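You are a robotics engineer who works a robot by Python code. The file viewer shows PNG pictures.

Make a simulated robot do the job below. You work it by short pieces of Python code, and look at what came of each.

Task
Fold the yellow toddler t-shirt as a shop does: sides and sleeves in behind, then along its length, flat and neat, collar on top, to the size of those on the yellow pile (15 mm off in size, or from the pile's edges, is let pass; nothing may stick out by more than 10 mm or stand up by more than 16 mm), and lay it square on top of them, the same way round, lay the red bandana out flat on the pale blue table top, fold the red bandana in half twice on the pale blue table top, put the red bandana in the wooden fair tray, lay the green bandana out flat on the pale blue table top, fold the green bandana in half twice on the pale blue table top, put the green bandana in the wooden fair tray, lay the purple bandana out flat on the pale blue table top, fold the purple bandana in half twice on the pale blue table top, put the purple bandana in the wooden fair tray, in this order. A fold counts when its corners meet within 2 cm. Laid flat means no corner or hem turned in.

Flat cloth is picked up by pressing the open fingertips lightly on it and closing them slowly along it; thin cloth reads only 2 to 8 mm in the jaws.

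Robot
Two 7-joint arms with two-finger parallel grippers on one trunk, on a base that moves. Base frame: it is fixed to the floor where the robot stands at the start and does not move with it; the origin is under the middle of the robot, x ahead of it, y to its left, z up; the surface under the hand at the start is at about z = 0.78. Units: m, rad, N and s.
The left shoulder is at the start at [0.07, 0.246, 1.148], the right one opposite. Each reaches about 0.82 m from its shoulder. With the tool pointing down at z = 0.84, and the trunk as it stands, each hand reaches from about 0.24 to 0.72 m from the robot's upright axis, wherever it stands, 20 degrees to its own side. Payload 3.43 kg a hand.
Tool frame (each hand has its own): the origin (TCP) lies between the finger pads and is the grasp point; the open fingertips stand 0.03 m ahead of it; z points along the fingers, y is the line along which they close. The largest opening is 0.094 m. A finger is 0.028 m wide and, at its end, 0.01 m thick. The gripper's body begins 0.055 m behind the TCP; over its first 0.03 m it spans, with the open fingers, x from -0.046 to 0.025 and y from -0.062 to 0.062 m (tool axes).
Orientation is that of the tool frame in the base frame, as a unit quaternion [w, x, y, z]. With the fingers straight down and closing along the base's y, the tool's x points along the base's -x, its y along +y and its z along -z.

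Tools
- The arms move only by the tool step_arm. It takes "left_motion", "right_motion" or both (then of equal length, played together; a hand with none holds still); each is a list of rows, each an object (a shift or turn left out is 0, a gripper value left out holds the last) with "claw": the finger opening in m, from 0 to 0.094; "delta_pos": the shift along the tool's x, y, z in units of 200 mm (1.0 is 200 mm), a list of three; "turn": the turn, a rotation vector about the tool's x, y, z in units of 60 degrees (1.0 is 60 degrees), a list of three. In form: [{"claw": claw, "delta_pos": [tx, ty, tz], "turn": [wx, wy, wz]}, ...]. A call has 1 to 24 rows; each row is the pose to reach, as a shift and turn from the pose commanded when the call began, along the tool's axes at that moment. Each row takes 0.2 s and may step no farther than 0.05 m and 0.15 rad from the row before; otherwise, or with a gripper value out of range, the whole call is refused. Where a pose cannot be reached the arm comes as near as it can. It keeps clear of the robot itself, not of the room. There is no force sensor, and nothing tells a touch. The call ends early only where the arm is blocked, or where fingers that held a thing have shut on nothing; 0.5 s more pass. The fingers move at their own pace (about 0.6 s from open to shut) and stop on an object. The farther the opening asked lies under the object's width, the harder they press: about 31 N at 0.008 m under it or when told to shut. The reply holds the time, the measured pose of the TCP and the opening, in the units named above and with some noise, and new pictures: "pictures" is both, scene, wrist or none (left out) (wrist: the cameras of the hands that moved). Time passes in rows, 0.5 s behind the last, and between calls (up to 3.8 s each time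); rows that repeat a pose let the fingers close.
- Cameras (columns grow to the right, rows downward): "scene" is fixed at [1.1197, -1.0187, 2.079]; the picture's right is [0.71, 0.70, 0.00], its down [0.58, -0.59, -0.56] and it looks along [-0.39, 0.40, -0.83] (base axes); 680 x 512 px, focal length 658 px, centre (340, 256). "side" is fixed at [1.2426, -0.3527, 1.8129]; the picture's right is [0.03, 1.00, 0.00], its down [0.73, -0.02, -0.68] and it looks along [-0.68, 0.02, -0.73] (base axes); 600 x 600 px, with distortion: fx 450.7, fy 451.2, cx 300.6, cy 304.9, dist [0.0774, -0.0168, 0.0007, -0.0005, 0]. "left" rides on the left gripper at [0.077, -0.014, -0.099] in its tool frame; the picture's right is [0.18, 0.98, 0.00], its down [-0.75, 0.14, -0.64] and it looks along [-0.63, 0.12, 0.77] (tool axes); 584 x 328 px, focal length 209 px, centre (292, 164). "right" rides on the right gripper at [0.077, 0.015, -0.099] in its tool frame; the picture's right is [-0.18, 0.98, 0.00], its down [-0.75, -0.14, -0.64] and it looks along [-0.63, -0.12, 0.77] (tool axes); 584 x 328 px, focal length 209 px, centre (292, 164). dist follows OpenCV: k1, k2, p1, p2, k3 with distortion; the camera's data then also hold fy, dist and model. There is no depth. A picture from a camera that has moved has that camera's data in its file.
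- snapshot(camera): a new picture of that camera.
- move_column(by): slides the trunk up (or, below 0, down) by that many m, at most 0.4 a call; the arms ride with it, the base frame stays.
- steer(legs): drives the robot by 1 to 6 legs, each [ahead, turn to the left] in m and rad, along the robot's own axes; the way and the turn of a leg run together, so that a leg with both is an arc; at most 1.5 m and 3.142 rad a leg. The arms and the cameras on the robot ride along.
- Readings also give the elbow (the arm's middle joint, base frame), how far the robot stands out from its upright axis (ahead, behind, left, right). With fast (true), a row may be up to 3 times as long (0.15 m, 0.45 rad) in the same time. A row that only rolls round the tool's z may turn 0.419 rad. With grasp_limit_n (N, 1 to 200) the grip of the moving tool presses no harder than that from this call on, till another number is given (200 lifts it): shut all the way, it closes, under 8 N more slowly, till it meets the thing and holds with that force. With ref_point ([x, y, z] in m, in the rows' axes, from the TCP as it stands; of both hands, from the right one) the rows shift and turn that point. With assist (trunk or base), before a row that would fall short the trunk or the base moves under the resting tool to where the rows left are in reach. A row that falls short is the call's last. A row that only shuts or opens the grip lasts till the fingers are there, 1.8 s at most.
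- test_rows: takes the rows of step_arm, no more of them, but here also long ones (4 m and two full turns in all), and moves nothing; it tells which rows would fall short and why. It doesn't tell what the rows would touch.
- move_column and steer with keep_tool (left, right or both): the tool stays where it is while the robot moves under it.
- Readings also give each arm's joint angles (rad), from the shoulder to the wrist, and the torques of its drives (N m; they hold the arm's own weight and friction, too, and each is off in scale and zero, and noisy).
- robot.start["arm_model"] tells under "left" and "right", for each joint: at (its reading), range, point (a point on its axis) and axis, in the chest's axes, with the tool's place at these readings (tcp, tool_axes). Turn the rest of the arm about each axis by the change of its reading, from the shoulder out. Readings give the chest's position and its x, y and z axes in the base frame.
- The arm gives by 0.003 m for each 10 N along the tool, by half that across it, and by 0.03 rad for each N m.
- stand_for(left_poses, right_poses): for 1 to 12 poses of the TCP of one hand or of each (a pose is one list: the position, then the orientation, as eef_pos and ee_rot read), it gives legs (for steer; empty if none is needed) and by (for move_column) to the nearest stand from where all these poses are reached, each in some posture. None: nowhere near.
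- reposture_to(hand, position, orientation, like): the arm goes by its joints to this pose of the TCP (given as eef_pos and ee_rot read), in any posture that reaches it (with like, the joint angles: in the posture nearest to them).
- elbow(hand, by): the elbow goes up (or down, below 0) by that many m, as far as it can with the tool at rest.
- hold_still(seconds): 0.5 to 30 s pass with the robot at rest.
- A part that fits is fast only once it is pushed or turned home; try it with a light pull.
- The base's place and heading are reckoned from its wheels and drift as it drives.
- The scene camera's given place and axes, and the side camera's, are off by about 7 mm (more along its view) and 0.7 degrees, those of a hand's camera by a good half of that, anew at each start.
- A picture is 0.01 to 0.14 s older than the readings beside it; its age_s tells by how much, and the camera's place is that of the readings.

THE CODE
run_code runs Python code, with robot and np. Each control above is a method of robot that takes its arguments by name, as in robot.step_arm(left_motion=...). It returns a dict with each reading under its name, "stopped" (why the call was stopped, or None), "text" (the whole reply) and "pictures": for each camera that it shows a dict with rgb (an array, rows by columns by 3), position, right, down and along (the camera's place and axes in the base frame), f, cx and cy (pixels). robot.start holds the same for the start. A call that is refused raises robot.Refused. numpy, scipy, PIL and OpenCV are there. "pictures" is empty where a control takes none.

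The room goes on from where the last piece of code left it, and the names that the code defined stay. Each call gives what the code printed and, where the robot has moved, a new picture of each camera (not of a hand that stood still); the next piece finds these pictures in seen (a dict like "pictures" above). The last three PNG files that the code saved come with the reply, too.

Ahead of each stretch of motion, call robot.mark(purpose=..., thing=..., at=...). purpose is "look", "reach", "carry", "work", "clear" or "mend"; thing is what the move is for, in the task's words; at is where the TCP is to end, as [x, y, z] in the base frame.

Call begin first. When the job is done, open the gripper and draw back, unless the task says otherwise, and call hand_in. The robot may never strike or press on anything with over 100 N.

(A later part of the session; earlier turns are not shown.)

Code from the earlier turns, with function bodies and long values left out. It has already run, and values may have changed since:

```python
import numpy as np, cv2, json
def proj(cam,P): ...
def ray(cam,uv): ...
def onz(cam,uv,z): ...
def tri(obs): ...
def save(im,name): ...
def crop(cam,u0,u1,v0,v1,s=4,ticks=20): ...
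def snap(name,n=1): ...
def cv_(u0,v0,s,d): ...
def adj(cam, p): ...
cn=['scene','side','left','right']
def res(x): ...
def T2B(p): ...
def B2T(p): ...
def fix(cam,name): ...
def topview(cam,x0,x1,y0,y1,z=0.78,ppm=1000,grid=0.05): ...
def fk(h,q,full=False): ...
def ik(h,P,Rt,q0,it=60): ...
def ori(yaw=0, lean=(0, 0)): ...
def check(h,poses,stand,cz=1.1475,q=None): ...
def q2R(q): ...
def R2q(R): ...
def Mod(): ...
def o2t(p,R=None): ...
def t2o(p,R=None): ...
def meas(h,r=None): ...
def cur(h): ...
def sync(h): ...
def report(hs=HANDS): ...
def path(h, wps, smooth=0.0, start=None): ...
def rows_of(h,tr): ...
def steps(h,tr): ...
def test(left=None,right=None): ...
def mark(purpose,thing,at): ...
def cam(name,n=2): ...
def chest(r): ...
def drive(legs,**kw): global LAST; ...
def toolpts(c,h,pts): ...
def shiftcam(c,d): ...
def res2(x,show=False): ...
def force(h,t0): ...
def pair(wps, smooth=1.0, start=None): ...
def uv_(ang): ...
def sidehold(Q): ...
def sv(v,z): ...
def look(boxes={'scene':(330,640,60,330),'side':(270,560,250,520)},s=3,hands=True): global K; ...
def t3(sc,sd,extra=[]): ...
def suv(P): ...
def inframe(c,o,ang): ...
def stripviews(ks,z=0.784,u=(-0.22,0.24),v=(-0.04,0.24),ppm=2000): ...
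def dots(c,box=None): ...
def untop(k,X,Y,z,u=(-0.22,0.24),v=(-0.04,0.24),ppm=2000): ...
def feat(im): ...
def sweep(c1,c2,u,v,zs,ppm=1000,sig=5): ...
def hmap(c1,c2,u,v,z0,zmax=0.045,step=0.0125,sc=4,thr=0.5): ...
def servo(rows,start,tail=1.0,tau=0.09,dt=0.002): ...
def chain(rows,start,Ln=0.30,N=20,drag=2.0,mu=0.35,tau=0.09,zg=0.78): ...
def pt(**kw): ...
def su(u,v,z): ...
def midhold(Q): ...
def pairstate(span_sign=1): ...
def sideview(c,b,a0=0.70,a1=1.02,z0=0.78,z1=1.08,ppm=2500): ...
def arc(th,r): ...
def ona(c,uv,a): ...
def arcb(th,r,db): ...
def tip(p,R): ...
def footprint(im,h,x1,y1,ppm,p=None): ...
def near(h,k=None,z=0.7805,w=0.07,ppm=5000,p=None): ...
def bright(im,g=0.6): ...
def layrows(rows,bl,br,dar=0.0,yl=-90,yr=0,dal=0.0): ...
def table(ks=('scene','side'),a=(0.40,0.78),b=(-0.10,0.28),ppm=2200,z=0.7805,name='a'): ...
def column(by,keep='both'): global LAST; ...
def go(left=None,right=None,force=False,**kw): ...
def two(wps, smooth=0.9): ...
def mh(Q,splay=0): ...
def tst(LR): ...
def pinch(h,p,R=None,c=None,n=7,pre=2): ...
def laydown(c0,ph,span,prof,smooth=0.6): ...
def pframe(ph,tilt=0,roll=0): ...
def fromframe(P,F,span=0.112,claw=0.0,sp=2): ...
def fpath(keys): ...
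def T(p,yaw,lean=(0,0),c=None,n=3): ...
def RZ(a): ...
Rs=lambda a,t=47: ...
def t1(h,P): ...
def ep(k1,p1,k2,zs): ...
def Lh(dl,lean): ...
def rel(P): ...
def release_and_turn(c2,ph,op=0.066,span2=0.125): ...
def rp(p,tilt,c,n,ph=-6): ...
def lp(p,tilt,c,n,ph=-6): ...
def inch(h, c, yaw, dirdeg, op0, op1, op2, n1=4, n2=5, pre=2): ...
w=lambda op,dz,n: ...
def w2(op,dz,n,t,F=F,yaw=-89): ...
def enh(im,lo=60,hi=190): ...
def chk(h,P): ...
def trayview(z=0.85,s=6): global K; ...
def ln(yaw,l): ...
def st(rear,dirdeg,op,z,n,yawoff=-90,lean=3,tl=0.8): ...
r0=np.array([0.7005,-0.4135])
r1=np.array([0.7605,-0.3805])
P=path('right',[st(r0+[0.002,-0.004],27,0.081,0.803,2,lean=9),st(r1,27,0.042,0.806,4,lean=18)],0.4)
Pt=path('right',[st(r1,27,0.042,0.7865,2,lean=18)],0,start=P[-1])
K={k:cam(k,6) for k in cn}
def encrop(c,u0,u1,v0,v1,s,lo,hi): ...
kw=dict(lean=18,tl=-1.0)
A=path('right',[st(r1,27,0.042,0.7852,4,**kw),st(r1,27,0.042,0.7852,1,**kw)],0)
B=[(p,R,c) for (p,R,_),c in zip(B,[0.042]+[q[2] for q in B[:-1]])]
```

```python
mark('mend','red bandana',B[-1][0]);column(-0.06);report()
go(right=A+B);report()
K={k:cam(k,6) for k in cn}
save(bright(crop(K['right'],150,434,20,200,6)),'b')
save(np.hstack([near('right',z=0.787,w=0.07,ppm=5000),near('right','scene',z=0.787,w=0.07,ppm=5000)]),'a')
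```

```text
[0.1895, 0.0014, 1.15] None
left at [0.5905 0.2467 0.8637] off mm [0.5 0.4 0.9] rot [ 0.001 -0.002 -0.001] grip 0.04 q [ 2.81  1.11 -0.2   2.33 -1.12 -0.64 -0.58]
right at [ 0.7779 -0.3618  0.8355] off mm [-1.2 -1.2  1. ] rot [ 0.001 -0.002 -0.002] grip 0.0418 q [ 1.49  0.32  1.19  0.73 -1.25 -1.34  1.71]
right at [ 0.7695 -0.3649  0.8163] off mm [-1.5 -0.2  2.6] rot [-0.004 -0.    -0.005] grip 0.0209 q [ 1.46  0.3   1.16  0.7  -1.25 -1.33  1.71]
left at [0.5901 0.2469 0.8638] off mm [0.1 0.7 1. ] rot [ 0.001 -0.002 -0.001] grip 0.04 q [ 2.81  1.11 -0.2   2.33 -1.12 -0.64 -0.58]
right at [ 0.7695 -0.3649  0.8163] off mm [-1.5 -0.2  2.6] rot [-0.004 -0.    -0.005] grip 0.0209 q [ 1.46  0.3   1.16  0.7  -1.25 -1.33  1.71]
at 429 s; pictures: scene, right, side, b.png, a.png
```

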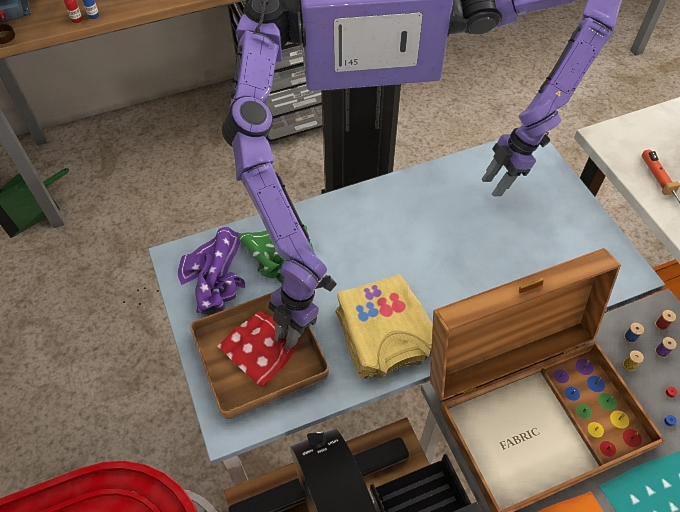

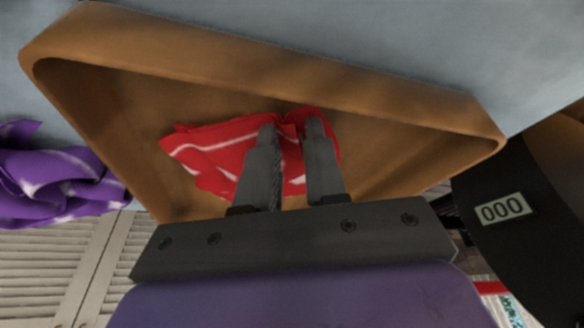

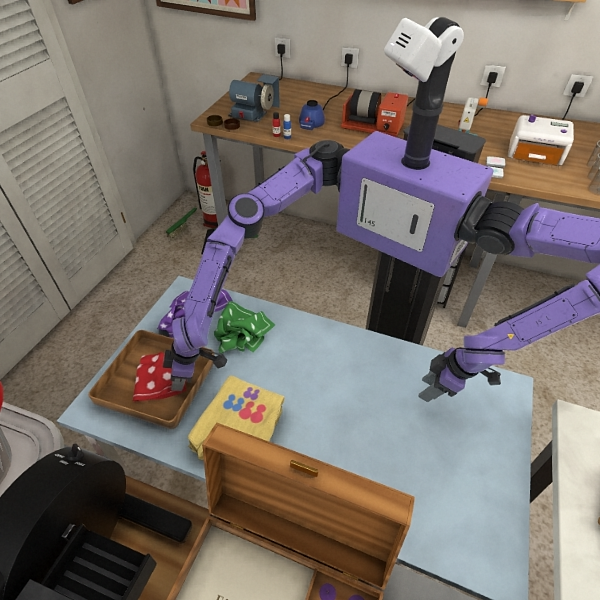

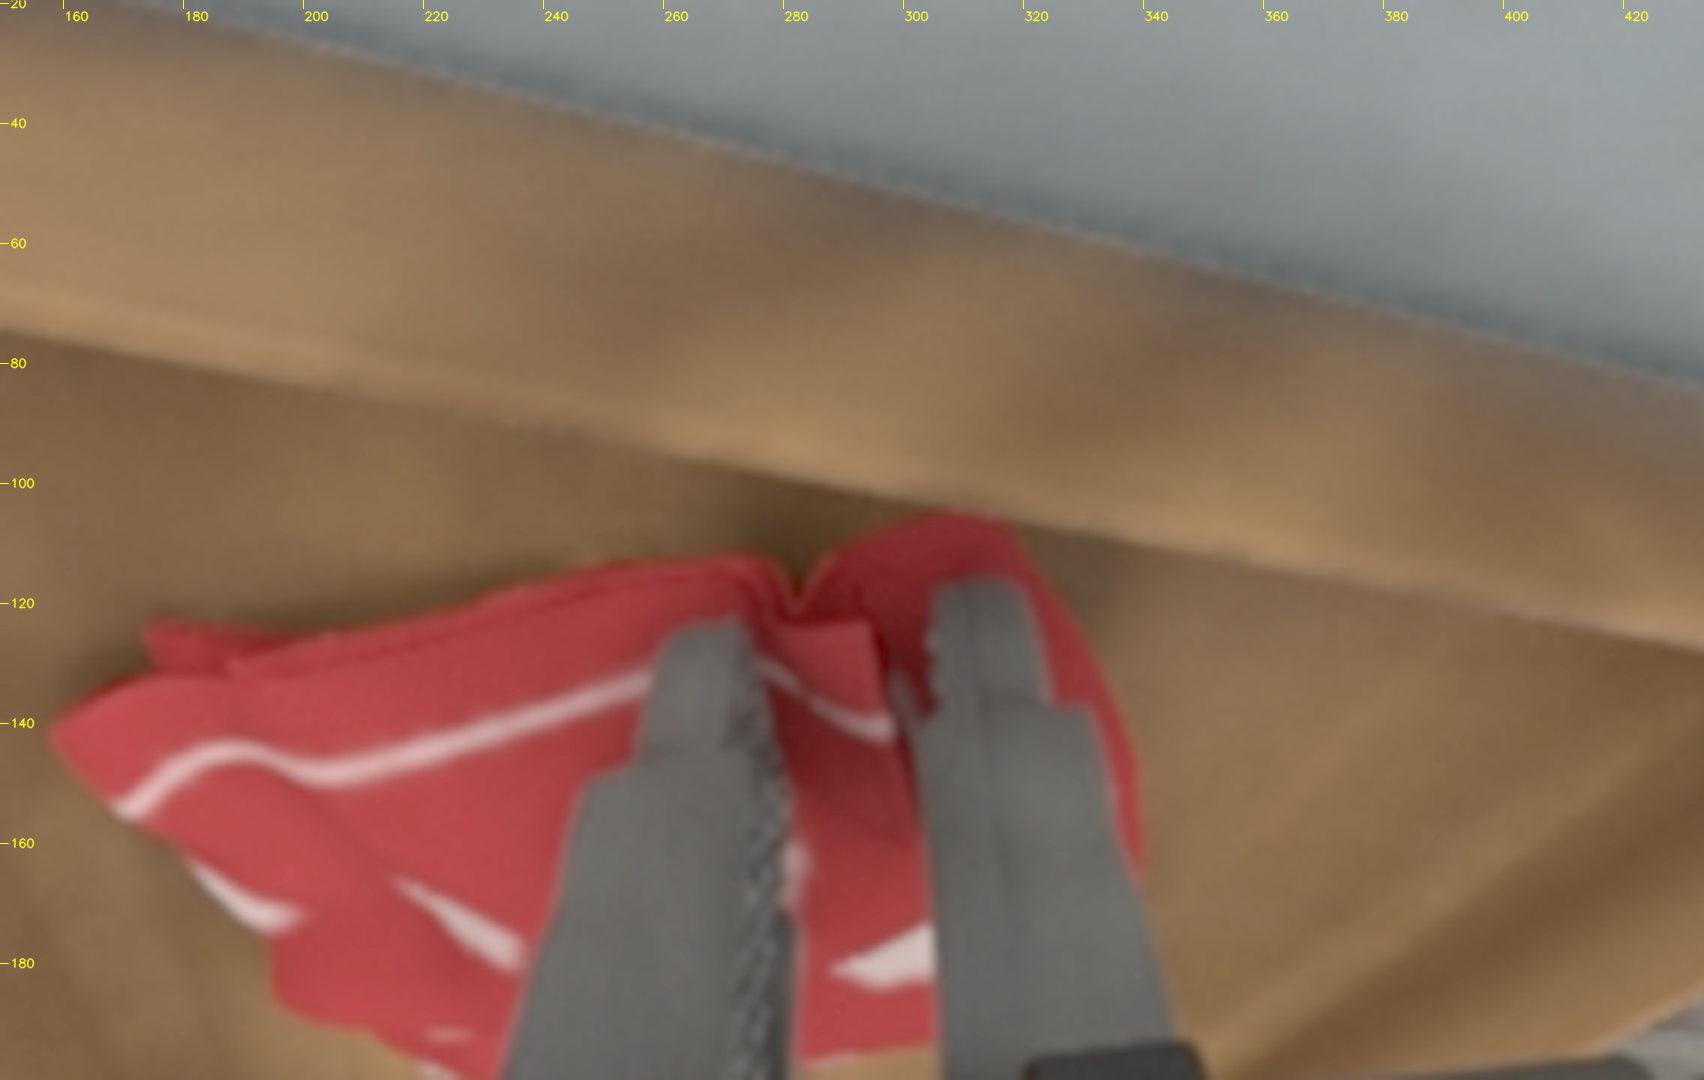

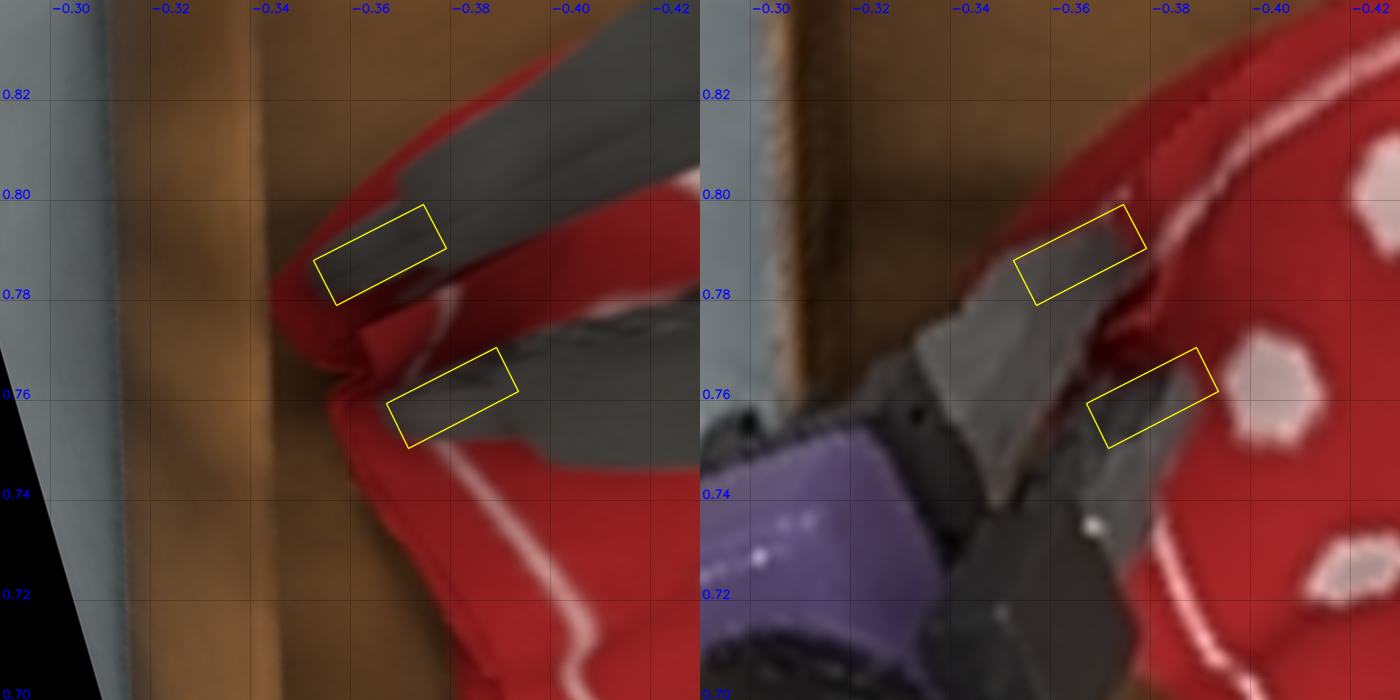

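```python
K['right']=cam('right',24)
a_=encrop(K['right'],255,325,98,140,24,45,150)
b_=cv2.resize(bright(K['right']['rgb'][98:140,255:325],0.55),None,fx=24,fy=24,interpolation=cv2.INTER_CUBIC)
save(np.vstack([a_,b_]),'a')
```

```text
at 429 s; pictures: none, as the robot has not moved
```

View a.png

```text
The path a.png is not an absolute path, it should start with `/`. Maybe you meant /a.png?
```

```python
a_=encrop(K['right'],255,325,98,140,16,45,150)
b_=cv2.resize(bright(K['right']['rgb'][98:140,255:325],0.55),None,fx=16,fy=16,interpolation=cv2.INTER_CUBIC)
save(np.vstack([a_,b_]),'b')
```

```text
at 429 s; pictures: b.png
```

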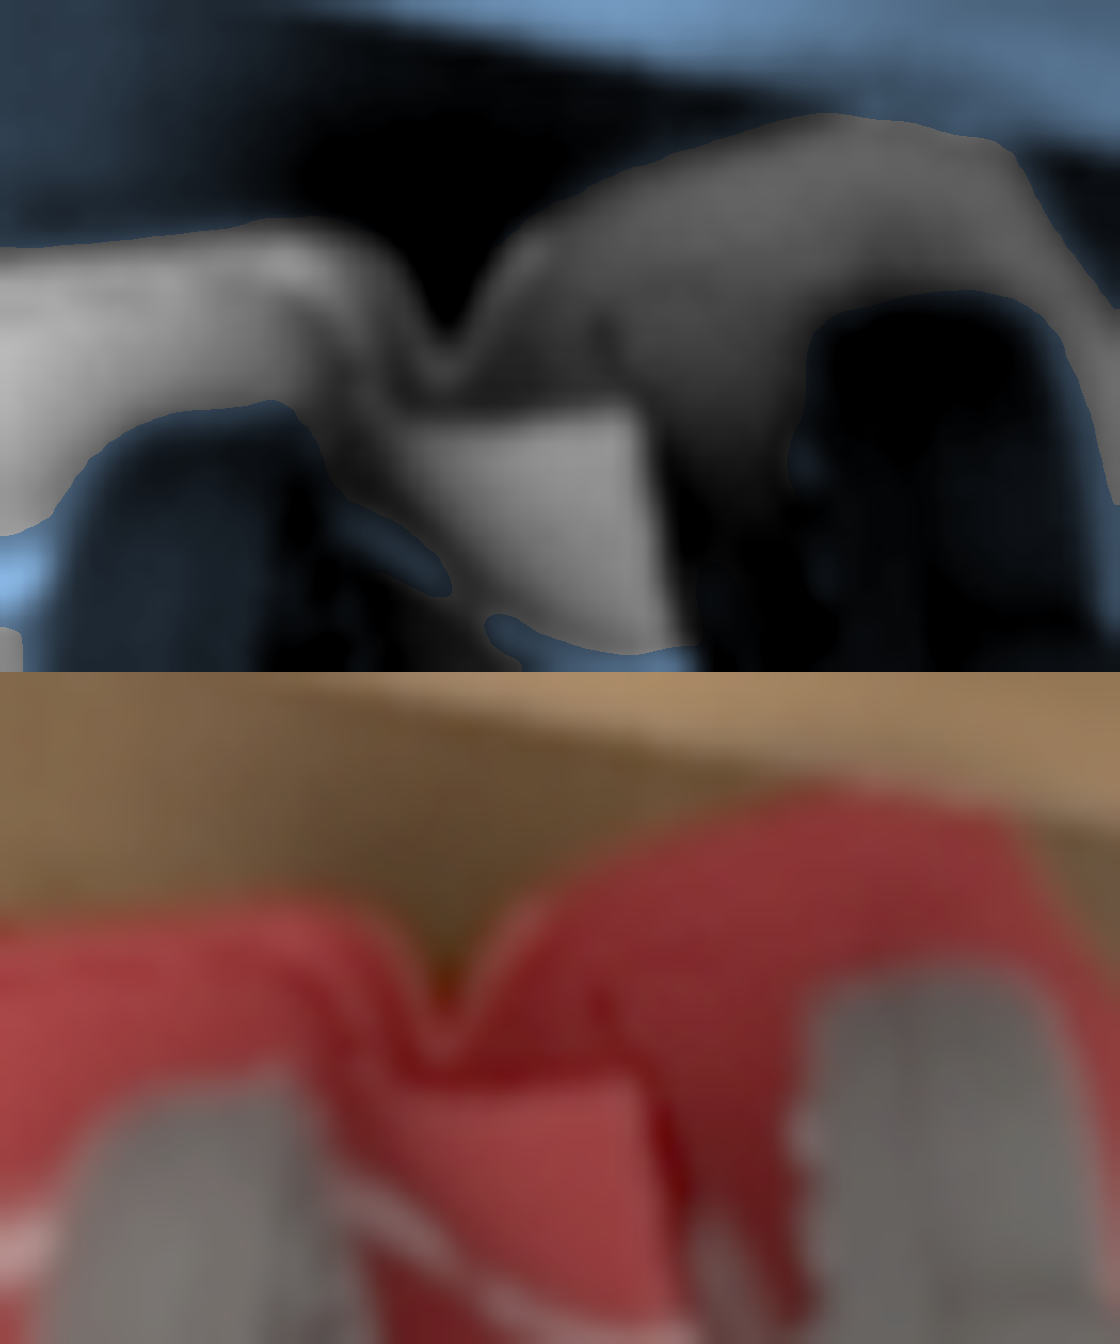

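```python
B=path('right',[st(r1,27,0.0,0.7852,4,**kw),st(r1,27,0.0,0.7852,2,**kw)],0);B=[(p,R,c) for (p,R,_),c in zip(B,[0.022]+[q[2] for q in B[:-1]])]
C=path('right',[st(r1+[-0.003,-0.010],27,0.0,0.808,3,**kw)],0,start=B[-1])
go(right=B+C);report()
K={k:cam(k,8) for k in cn}
save(bright(crop(K['right'],170,400,40,190,7)),'b')
save(np.hstack([near('right',z=0.786,w=0.07,ppm=5000),near('right','scene',z=0.786,w=0.07,ppm=5000)]),'a')
```

```text
right at [ 0.7564 -0.3803  0.8373] off mm [-1.8 -0.5  0.8] rot [-0.005 -0.002 -0.002] grip 0.007 q [ 1.53  0.42  1.16  0.87 -1.27 -1.37  1.76]
left at [0.5904 0.2467 0.8638] off mm [0.4 0.5 1. ] rot [ 0.001 -0.002 -0.001] grip 0.04 q [ 2.82  1.1  -0.21  2.34 -1.1  -0.64 -0.58]
right at [ 0.7564 -0.3803  0.8373] off mm [-1.8 -0.5  0.8] rot [-0.005 -0.002 -0.002] grip 0.007 q [ 1.53  0.42  1.16  0.87 -1.27 -1.37  1.76]
at 437 s; pictures: scene, right, side, b.png, a.png
```

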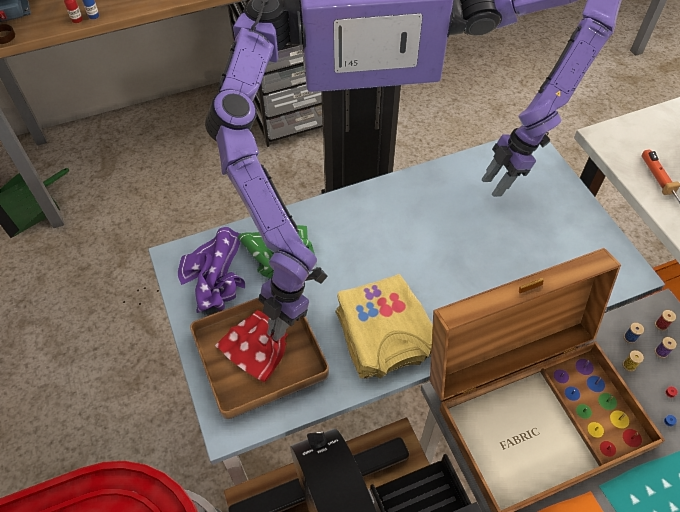

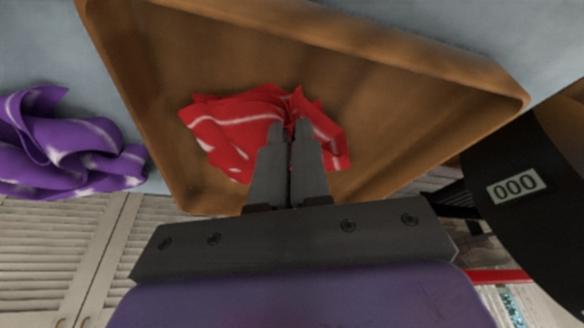

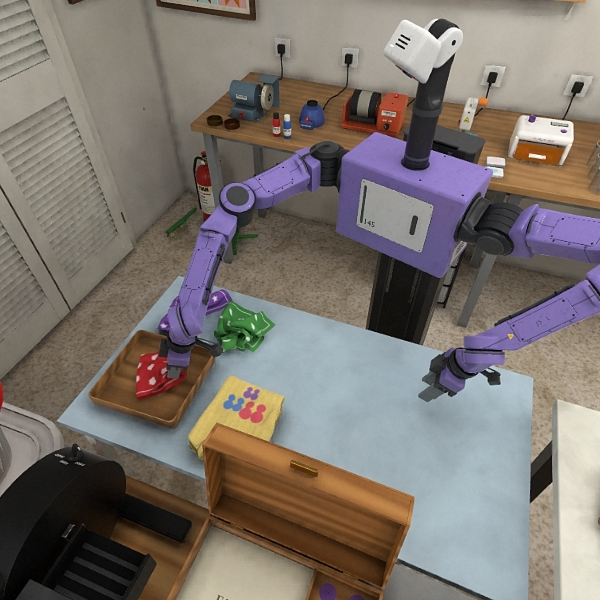

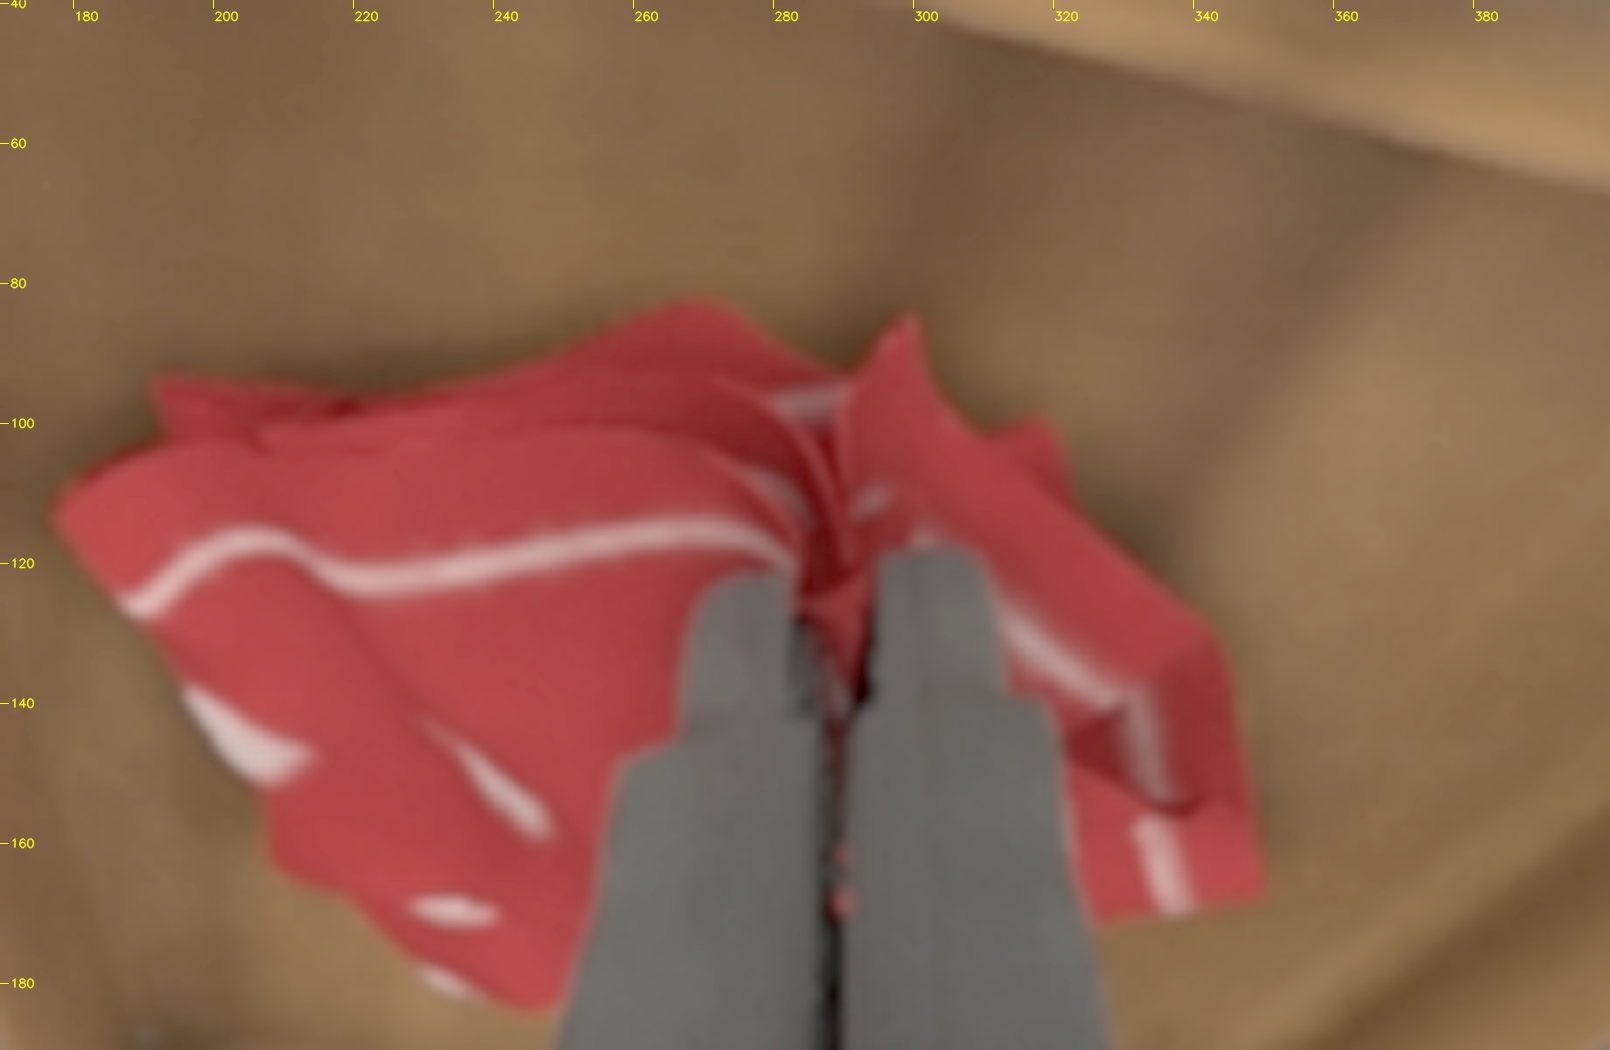

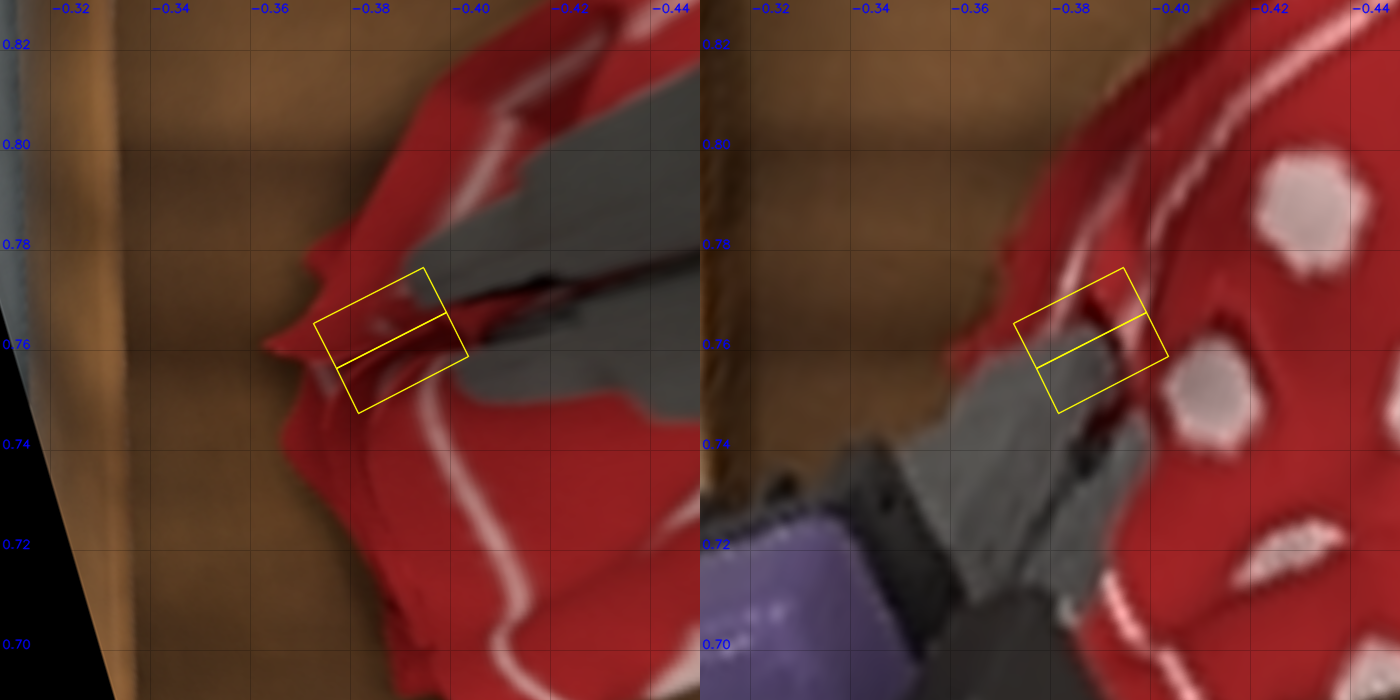

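```python
r2=r1+[-0.001,0.0]
A=path('right',[st(r2+[0.002,0.004],27,0.0,0.796,2,**kw),st(r2,27,0.0,0.7862,2,**kw)],0)
B=path('right',[st(r2,27,0.032,0.7862,6,**kw),st(r2,27,0.032,0.7862,1,**kw)],0,start=A[-1]);B=[(p,R,c) for (p,R,_),c in zip(B,[0.0]+[q[2] for q in B[:-1]])]
C=path('right',[st(r2+[-0.004,0.002],27,0.036,0.812,3,**kw),st(r2+[-0.035,-0.004],27,0.05,0.84,3,lean=8)],0.4,start=B[-1])
mark('clear','red bandana',C[-1][0]);go(right=A+B+C);report()
K={k:cam(k,8) for k in cn}
save(bright(crop(K['right'],190,420,20,170,7)),'b')
table(('scene','side','right'),a=(0.66,0.90),b=(-0.55,-0.31),ppm=2400,z=0.787,name='c')
```

```text
right at [ 0.7473 -0.3681  0.8709] off mm [-1.6 -0.8  1.2] rot [-0.004 -0.002 -0.007] grip 0.0499 q [ 1.57  0.47  1.25  0.89 -1.07 -1.5   1.7 ]
left at [0.5904 0.2467 0.8637] off mm [0.4 0.5 0.9] rot [ 0.001 -0.002 -0.001] grip 0.04 q [ 2.82  1.1  -0.21  2.34 -1.1  -0.64 -0.58]
right at [ 0.7473 -0.3681  0.8709] off mm [-1.6 -0.8  1.2] rot [-0.004 -0.002 -0.007] grip 0.0499 q [ 1.57  0.47  1.25  0.89 -1.07 -1.5   1.7 ]
at 441 s; pictures: scene, right, side, b.png, c.png
```

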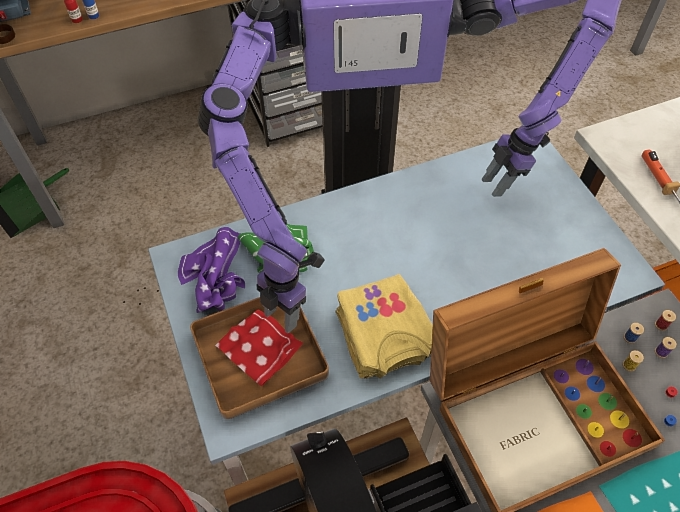

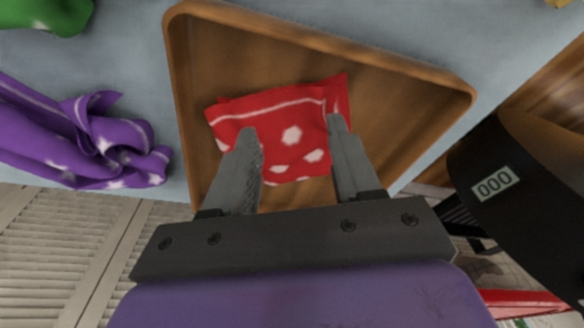

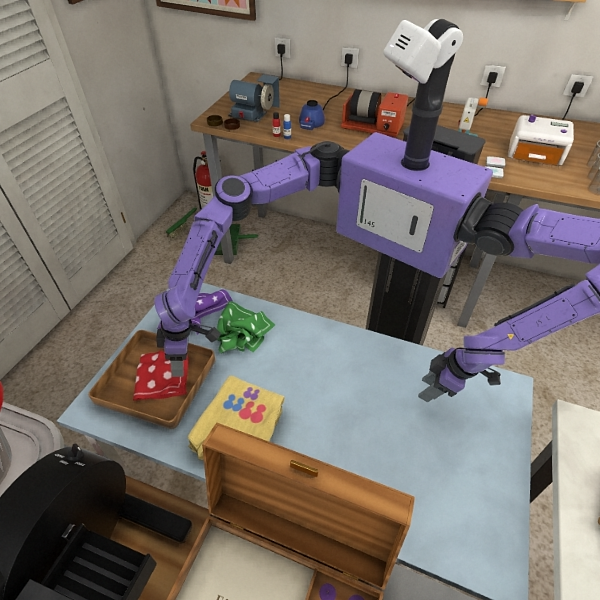

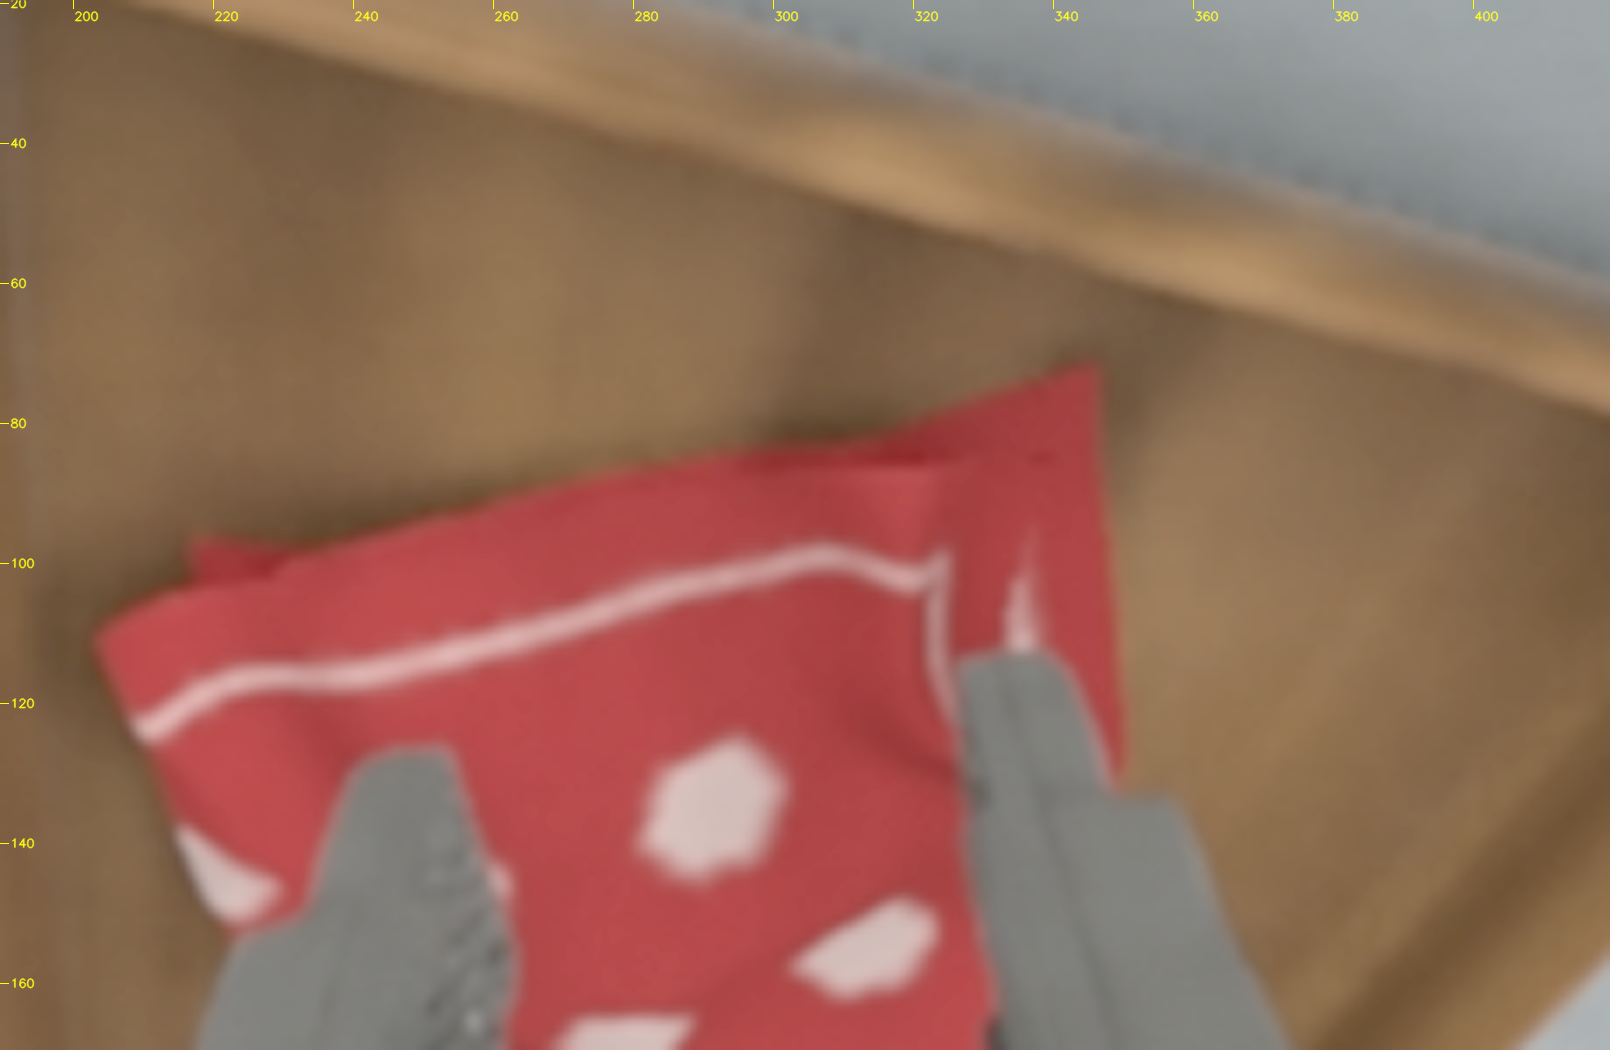

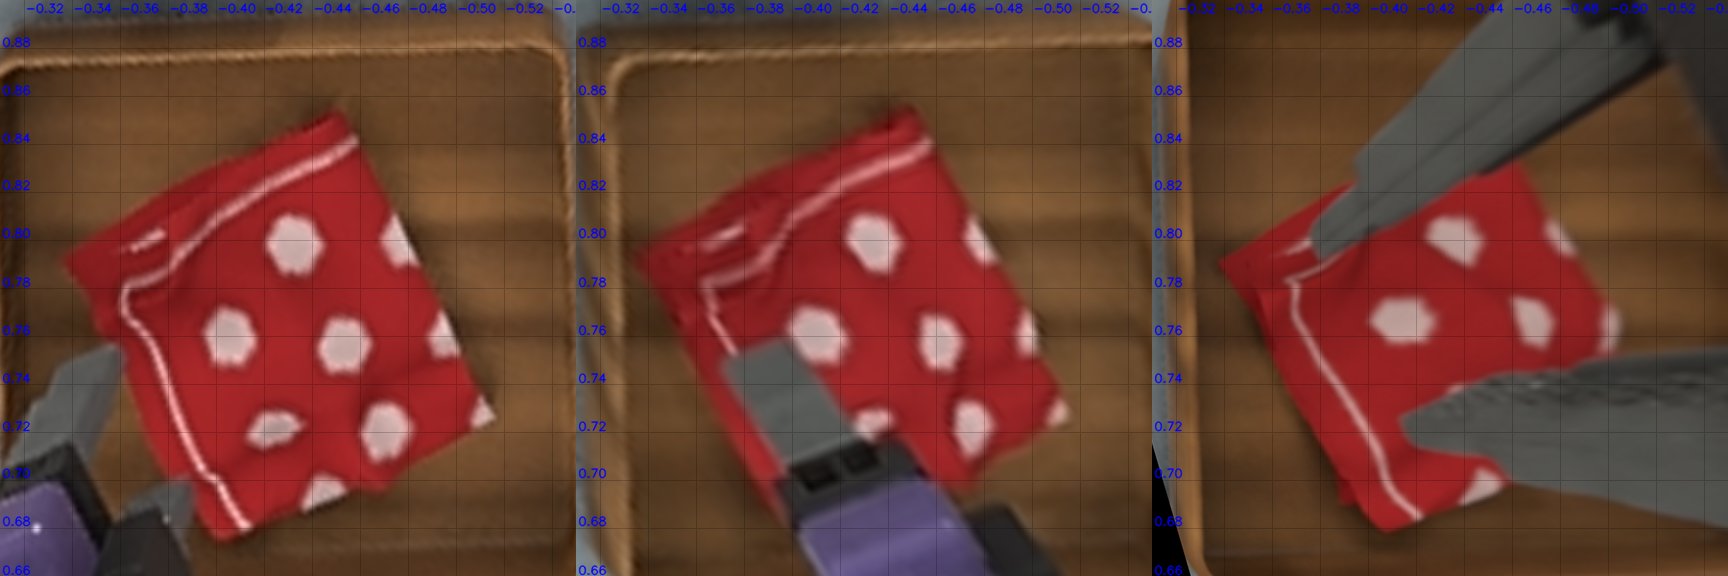

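```python
D3=33;d=np.array([np.cos(np.radians(D3)),np.sin(np.radians(D3))]);nin=np.array([d[1],-d[0]])
fc=np.array([0.7887,-0.343])+0.005*d+0.013*nin+[0.0016,0.0007];r3=fc-0.038*d
kw=dict(lean=14,tl=-1.0);zp=0.7843
A=path('right',[st(r3,D3,0.028,0.806,4,**kw),st(r3,D3,0.028,zp,4,**kw),st(r3,D3,0.028,zp,1,**kw)],0)
B=path('right',[st(r3,D3,0.0,zp,6,**kw),st(r3,D3,0.0,zp,2,**kw)],0,start=A[-1]);B=[(p,R,c) for (p,R,_),c in zip(B,[0.028]+[q[2] for q in B[:-1]])]
C=path('right',[st(r3-0.008*d+0.004*nin,D3,0.0,0.812,3,**kw)],0,start=B[-1])
print(t1('right',A+B+C))
mark('mend','red bandana',C[-1][0]);go(right=A+B+C);report()
K={k:cam(k,8) for k in cn}
save(bright(crop(K['right'],170,400,40,190,7)),'b')
save(np.hstack([near('right',z=0.786,w=0.07,ppm=5000),near('right','scene',z=0.786,w=0.07,ppm=5000)]),'a')
```

```text
every row is in reach
right at [ 0.7646 -0.3711  0.8427] off mm [-1.3 -1.3  1.6] rot [ 0.001 -0.003 -0.004] grip 0.0 q [ 1.51  0.38  1.22  0.78 -1.19 -1.39  1.58]
left at [0.5904 0.2467 0.8637] off mm [0.4 0.5 0.9] rot [ 0.001 -0.002 -0.001] grip 0.04 q [ 2.82  1.1  -0.21  2.34 -1.11 -0.64 -0.58]
right at [ 0.7646 -0.3711  0.8427] off mm [-1.3 -1.3  1.6] rot [ 0.001 -0.003 -0.004] grip 0.0 q [ 1.51  0.38  1.22  0.78 -1.19 -1.39  1.58]
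at 446 s; pictures: scene, right, side, b.png, a.png
```

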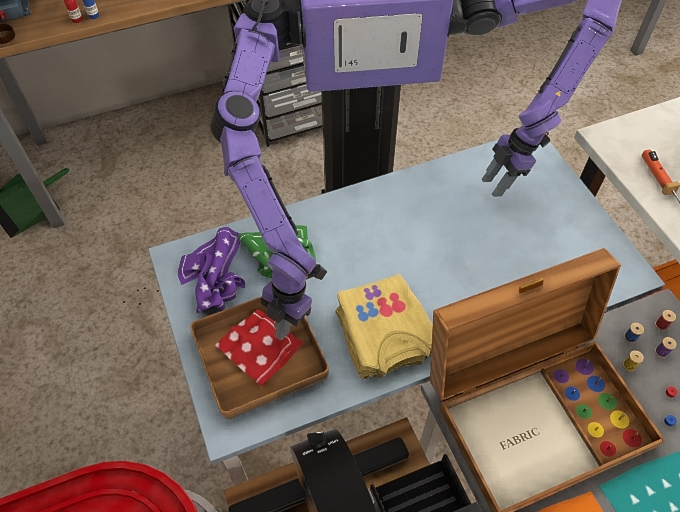

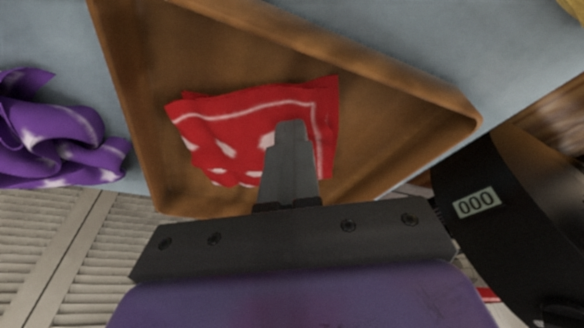

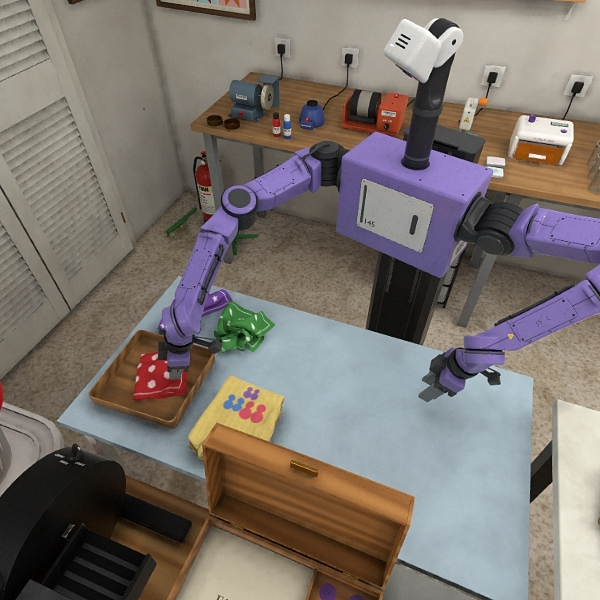

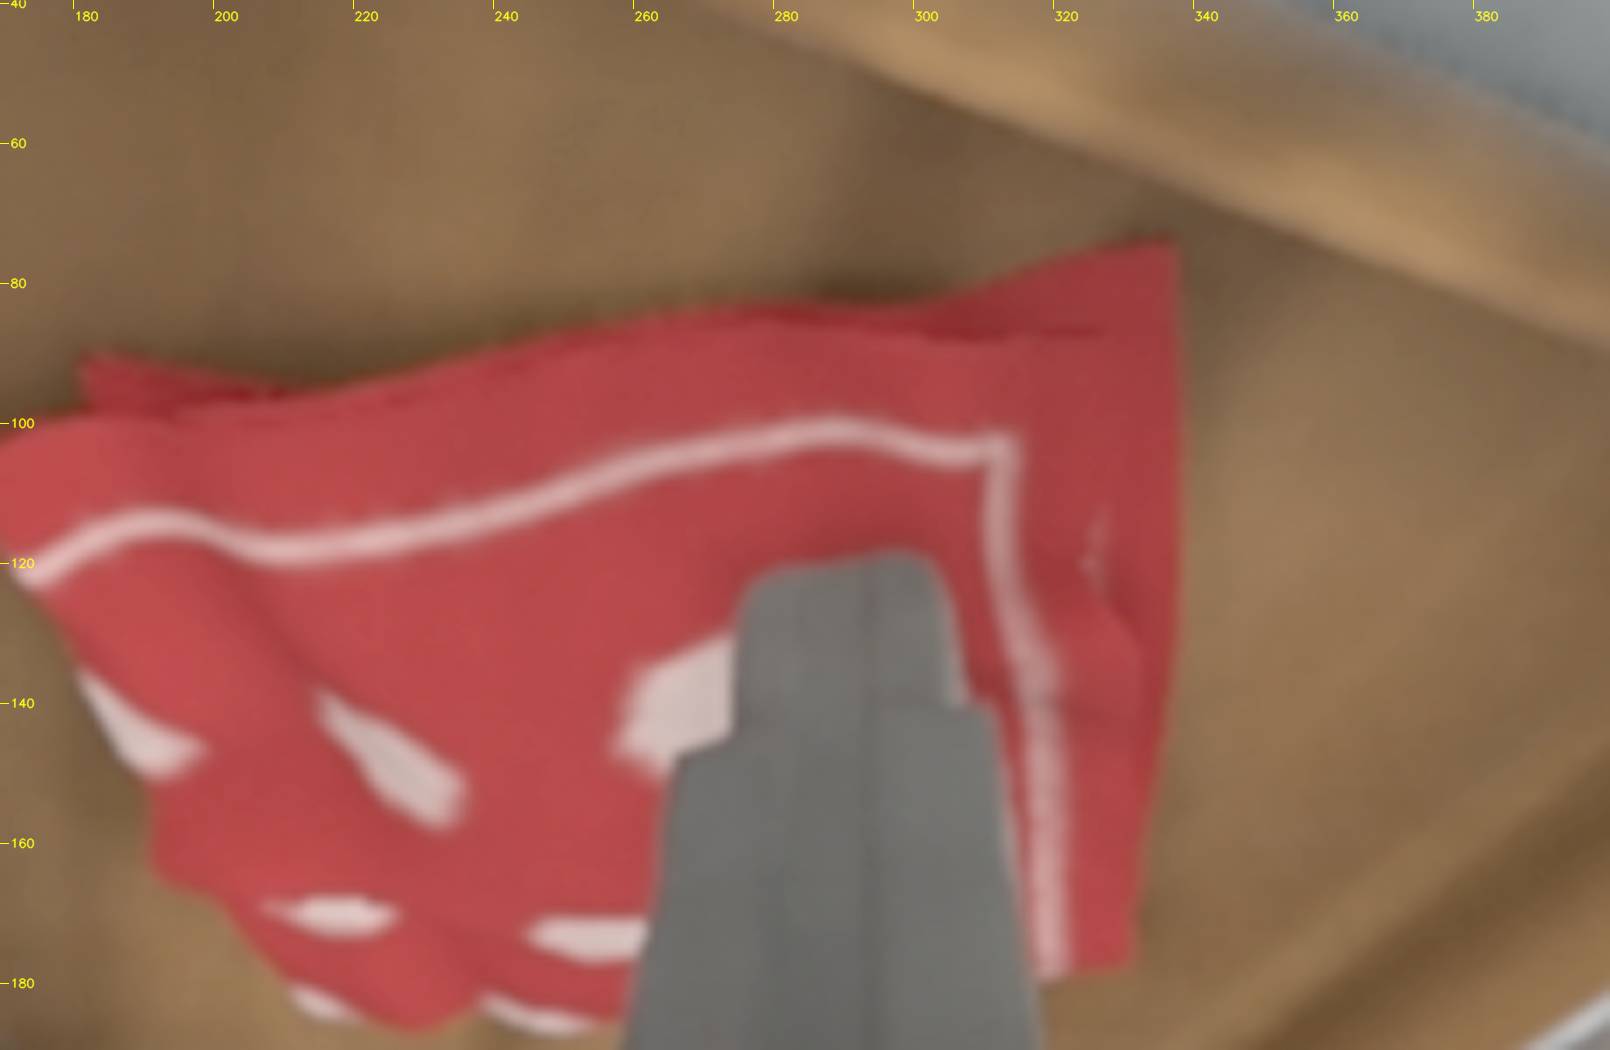

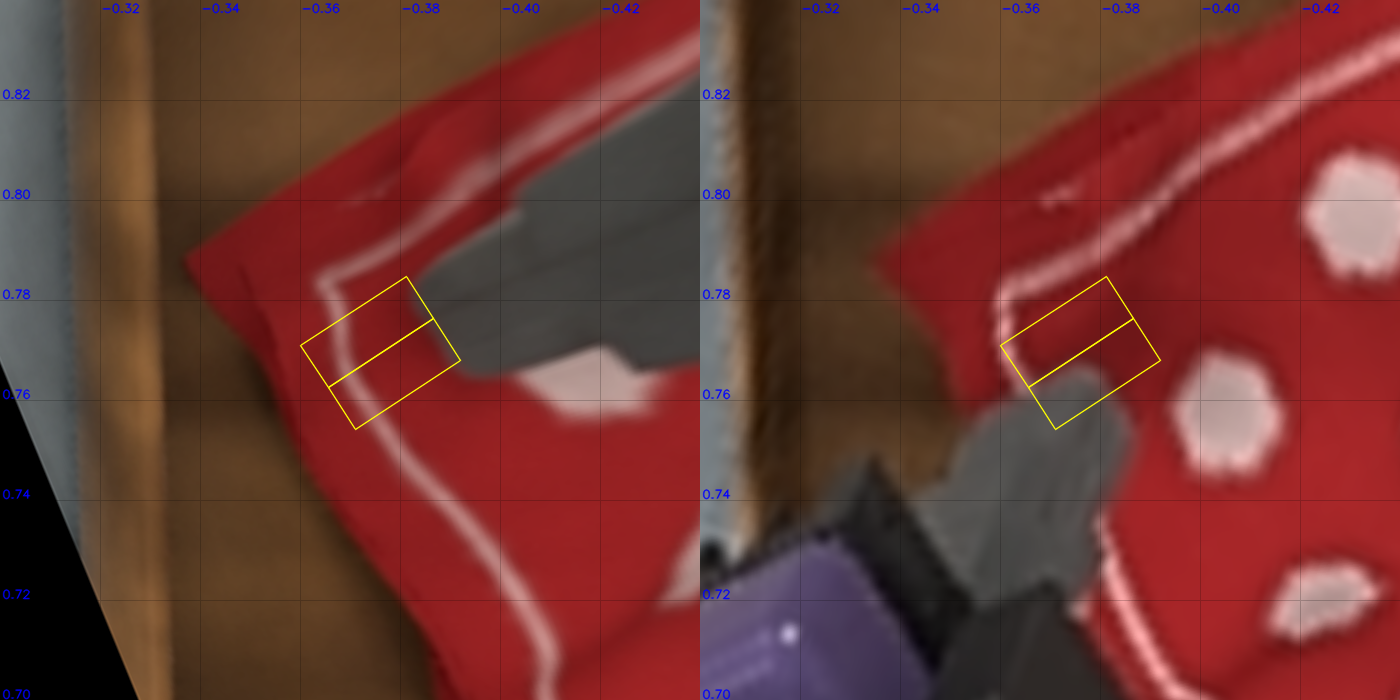

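```python
Y=33;f=np.array([np.cos(np.radians(Y)),np.sin(np.radians(Y))]);rgt=np.array([f[1],-f[0]])
C3=np.array([0.788,-0.337]);LN=24
lf=C3+0.010*rgt-0.007*f+0.0125*f+[0.0016,0.0008]   # left fingertip centre
def fe(op,z,n,off=(0,0),lean=LN,yaw=Y): return T((*(lf+off+rgt*(op/2+0.005)),z),yaw,ln(yaw,lean),op,n)
P=path('right',[T((0.78,-0.37,0.835),-15,(18,-4),0.03,6),fe(0.046,0.812,7)],0.6)
Pt=path('right',[fe(0.046,0.786,2)],0,start=P[-1])
print(chk('right',P),t1('right',P+Pt))
mark('mend','red bandana',P[-1][0]);go(right=P);report()
K={k:cam(k,6) for k in cn}
save(bright(crop(K['right'],170,400,20,170,7)),'b')
save(np.hstack([near('right',z=0.786,w=0.07,ppm=5000),near('right','scene',z=0.786,w=0.07,ppm=5000)]),'a')
```

```text
[0.006 0.124] right hand would fall short: row 15 (row 15: the arm is stretched; short by 0.013 m and 0.0 rad; the last pose is in reach with the trunk moved by -0.05 m; with assist the robot looks for a place from which the rows are in reach)
right at [ 0.8024 -0.3731  0.8404] off mm [-2.3 -1.3  1. ] rot [ 0.003 -0.001 -0.001] grip 0.047 q [ 1.35  0.3   1.6   0.34 -0.91 -1.28 -0.57]
left at [0.5903 0.2466 0.8637] off mm [0.3 0.3 0.9] rot [ 0.004 -0.002 -0.001] grip 0.04 q [ 2.82  1.1  -0.21  2.34 -1.11 -0.64 -0.58]
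right at [ 0.8024 -0.3731  0.8404] off mm [-2.3 -1.3  1. ] rot [ 0.003 -0.001 -0.001] grip 0.047 q [ 1.35  0.3   1.6   0.34 -0.91 -1.28 -0.57]
at 449 s; pictures: scene, right, side, b.png, a.png
```

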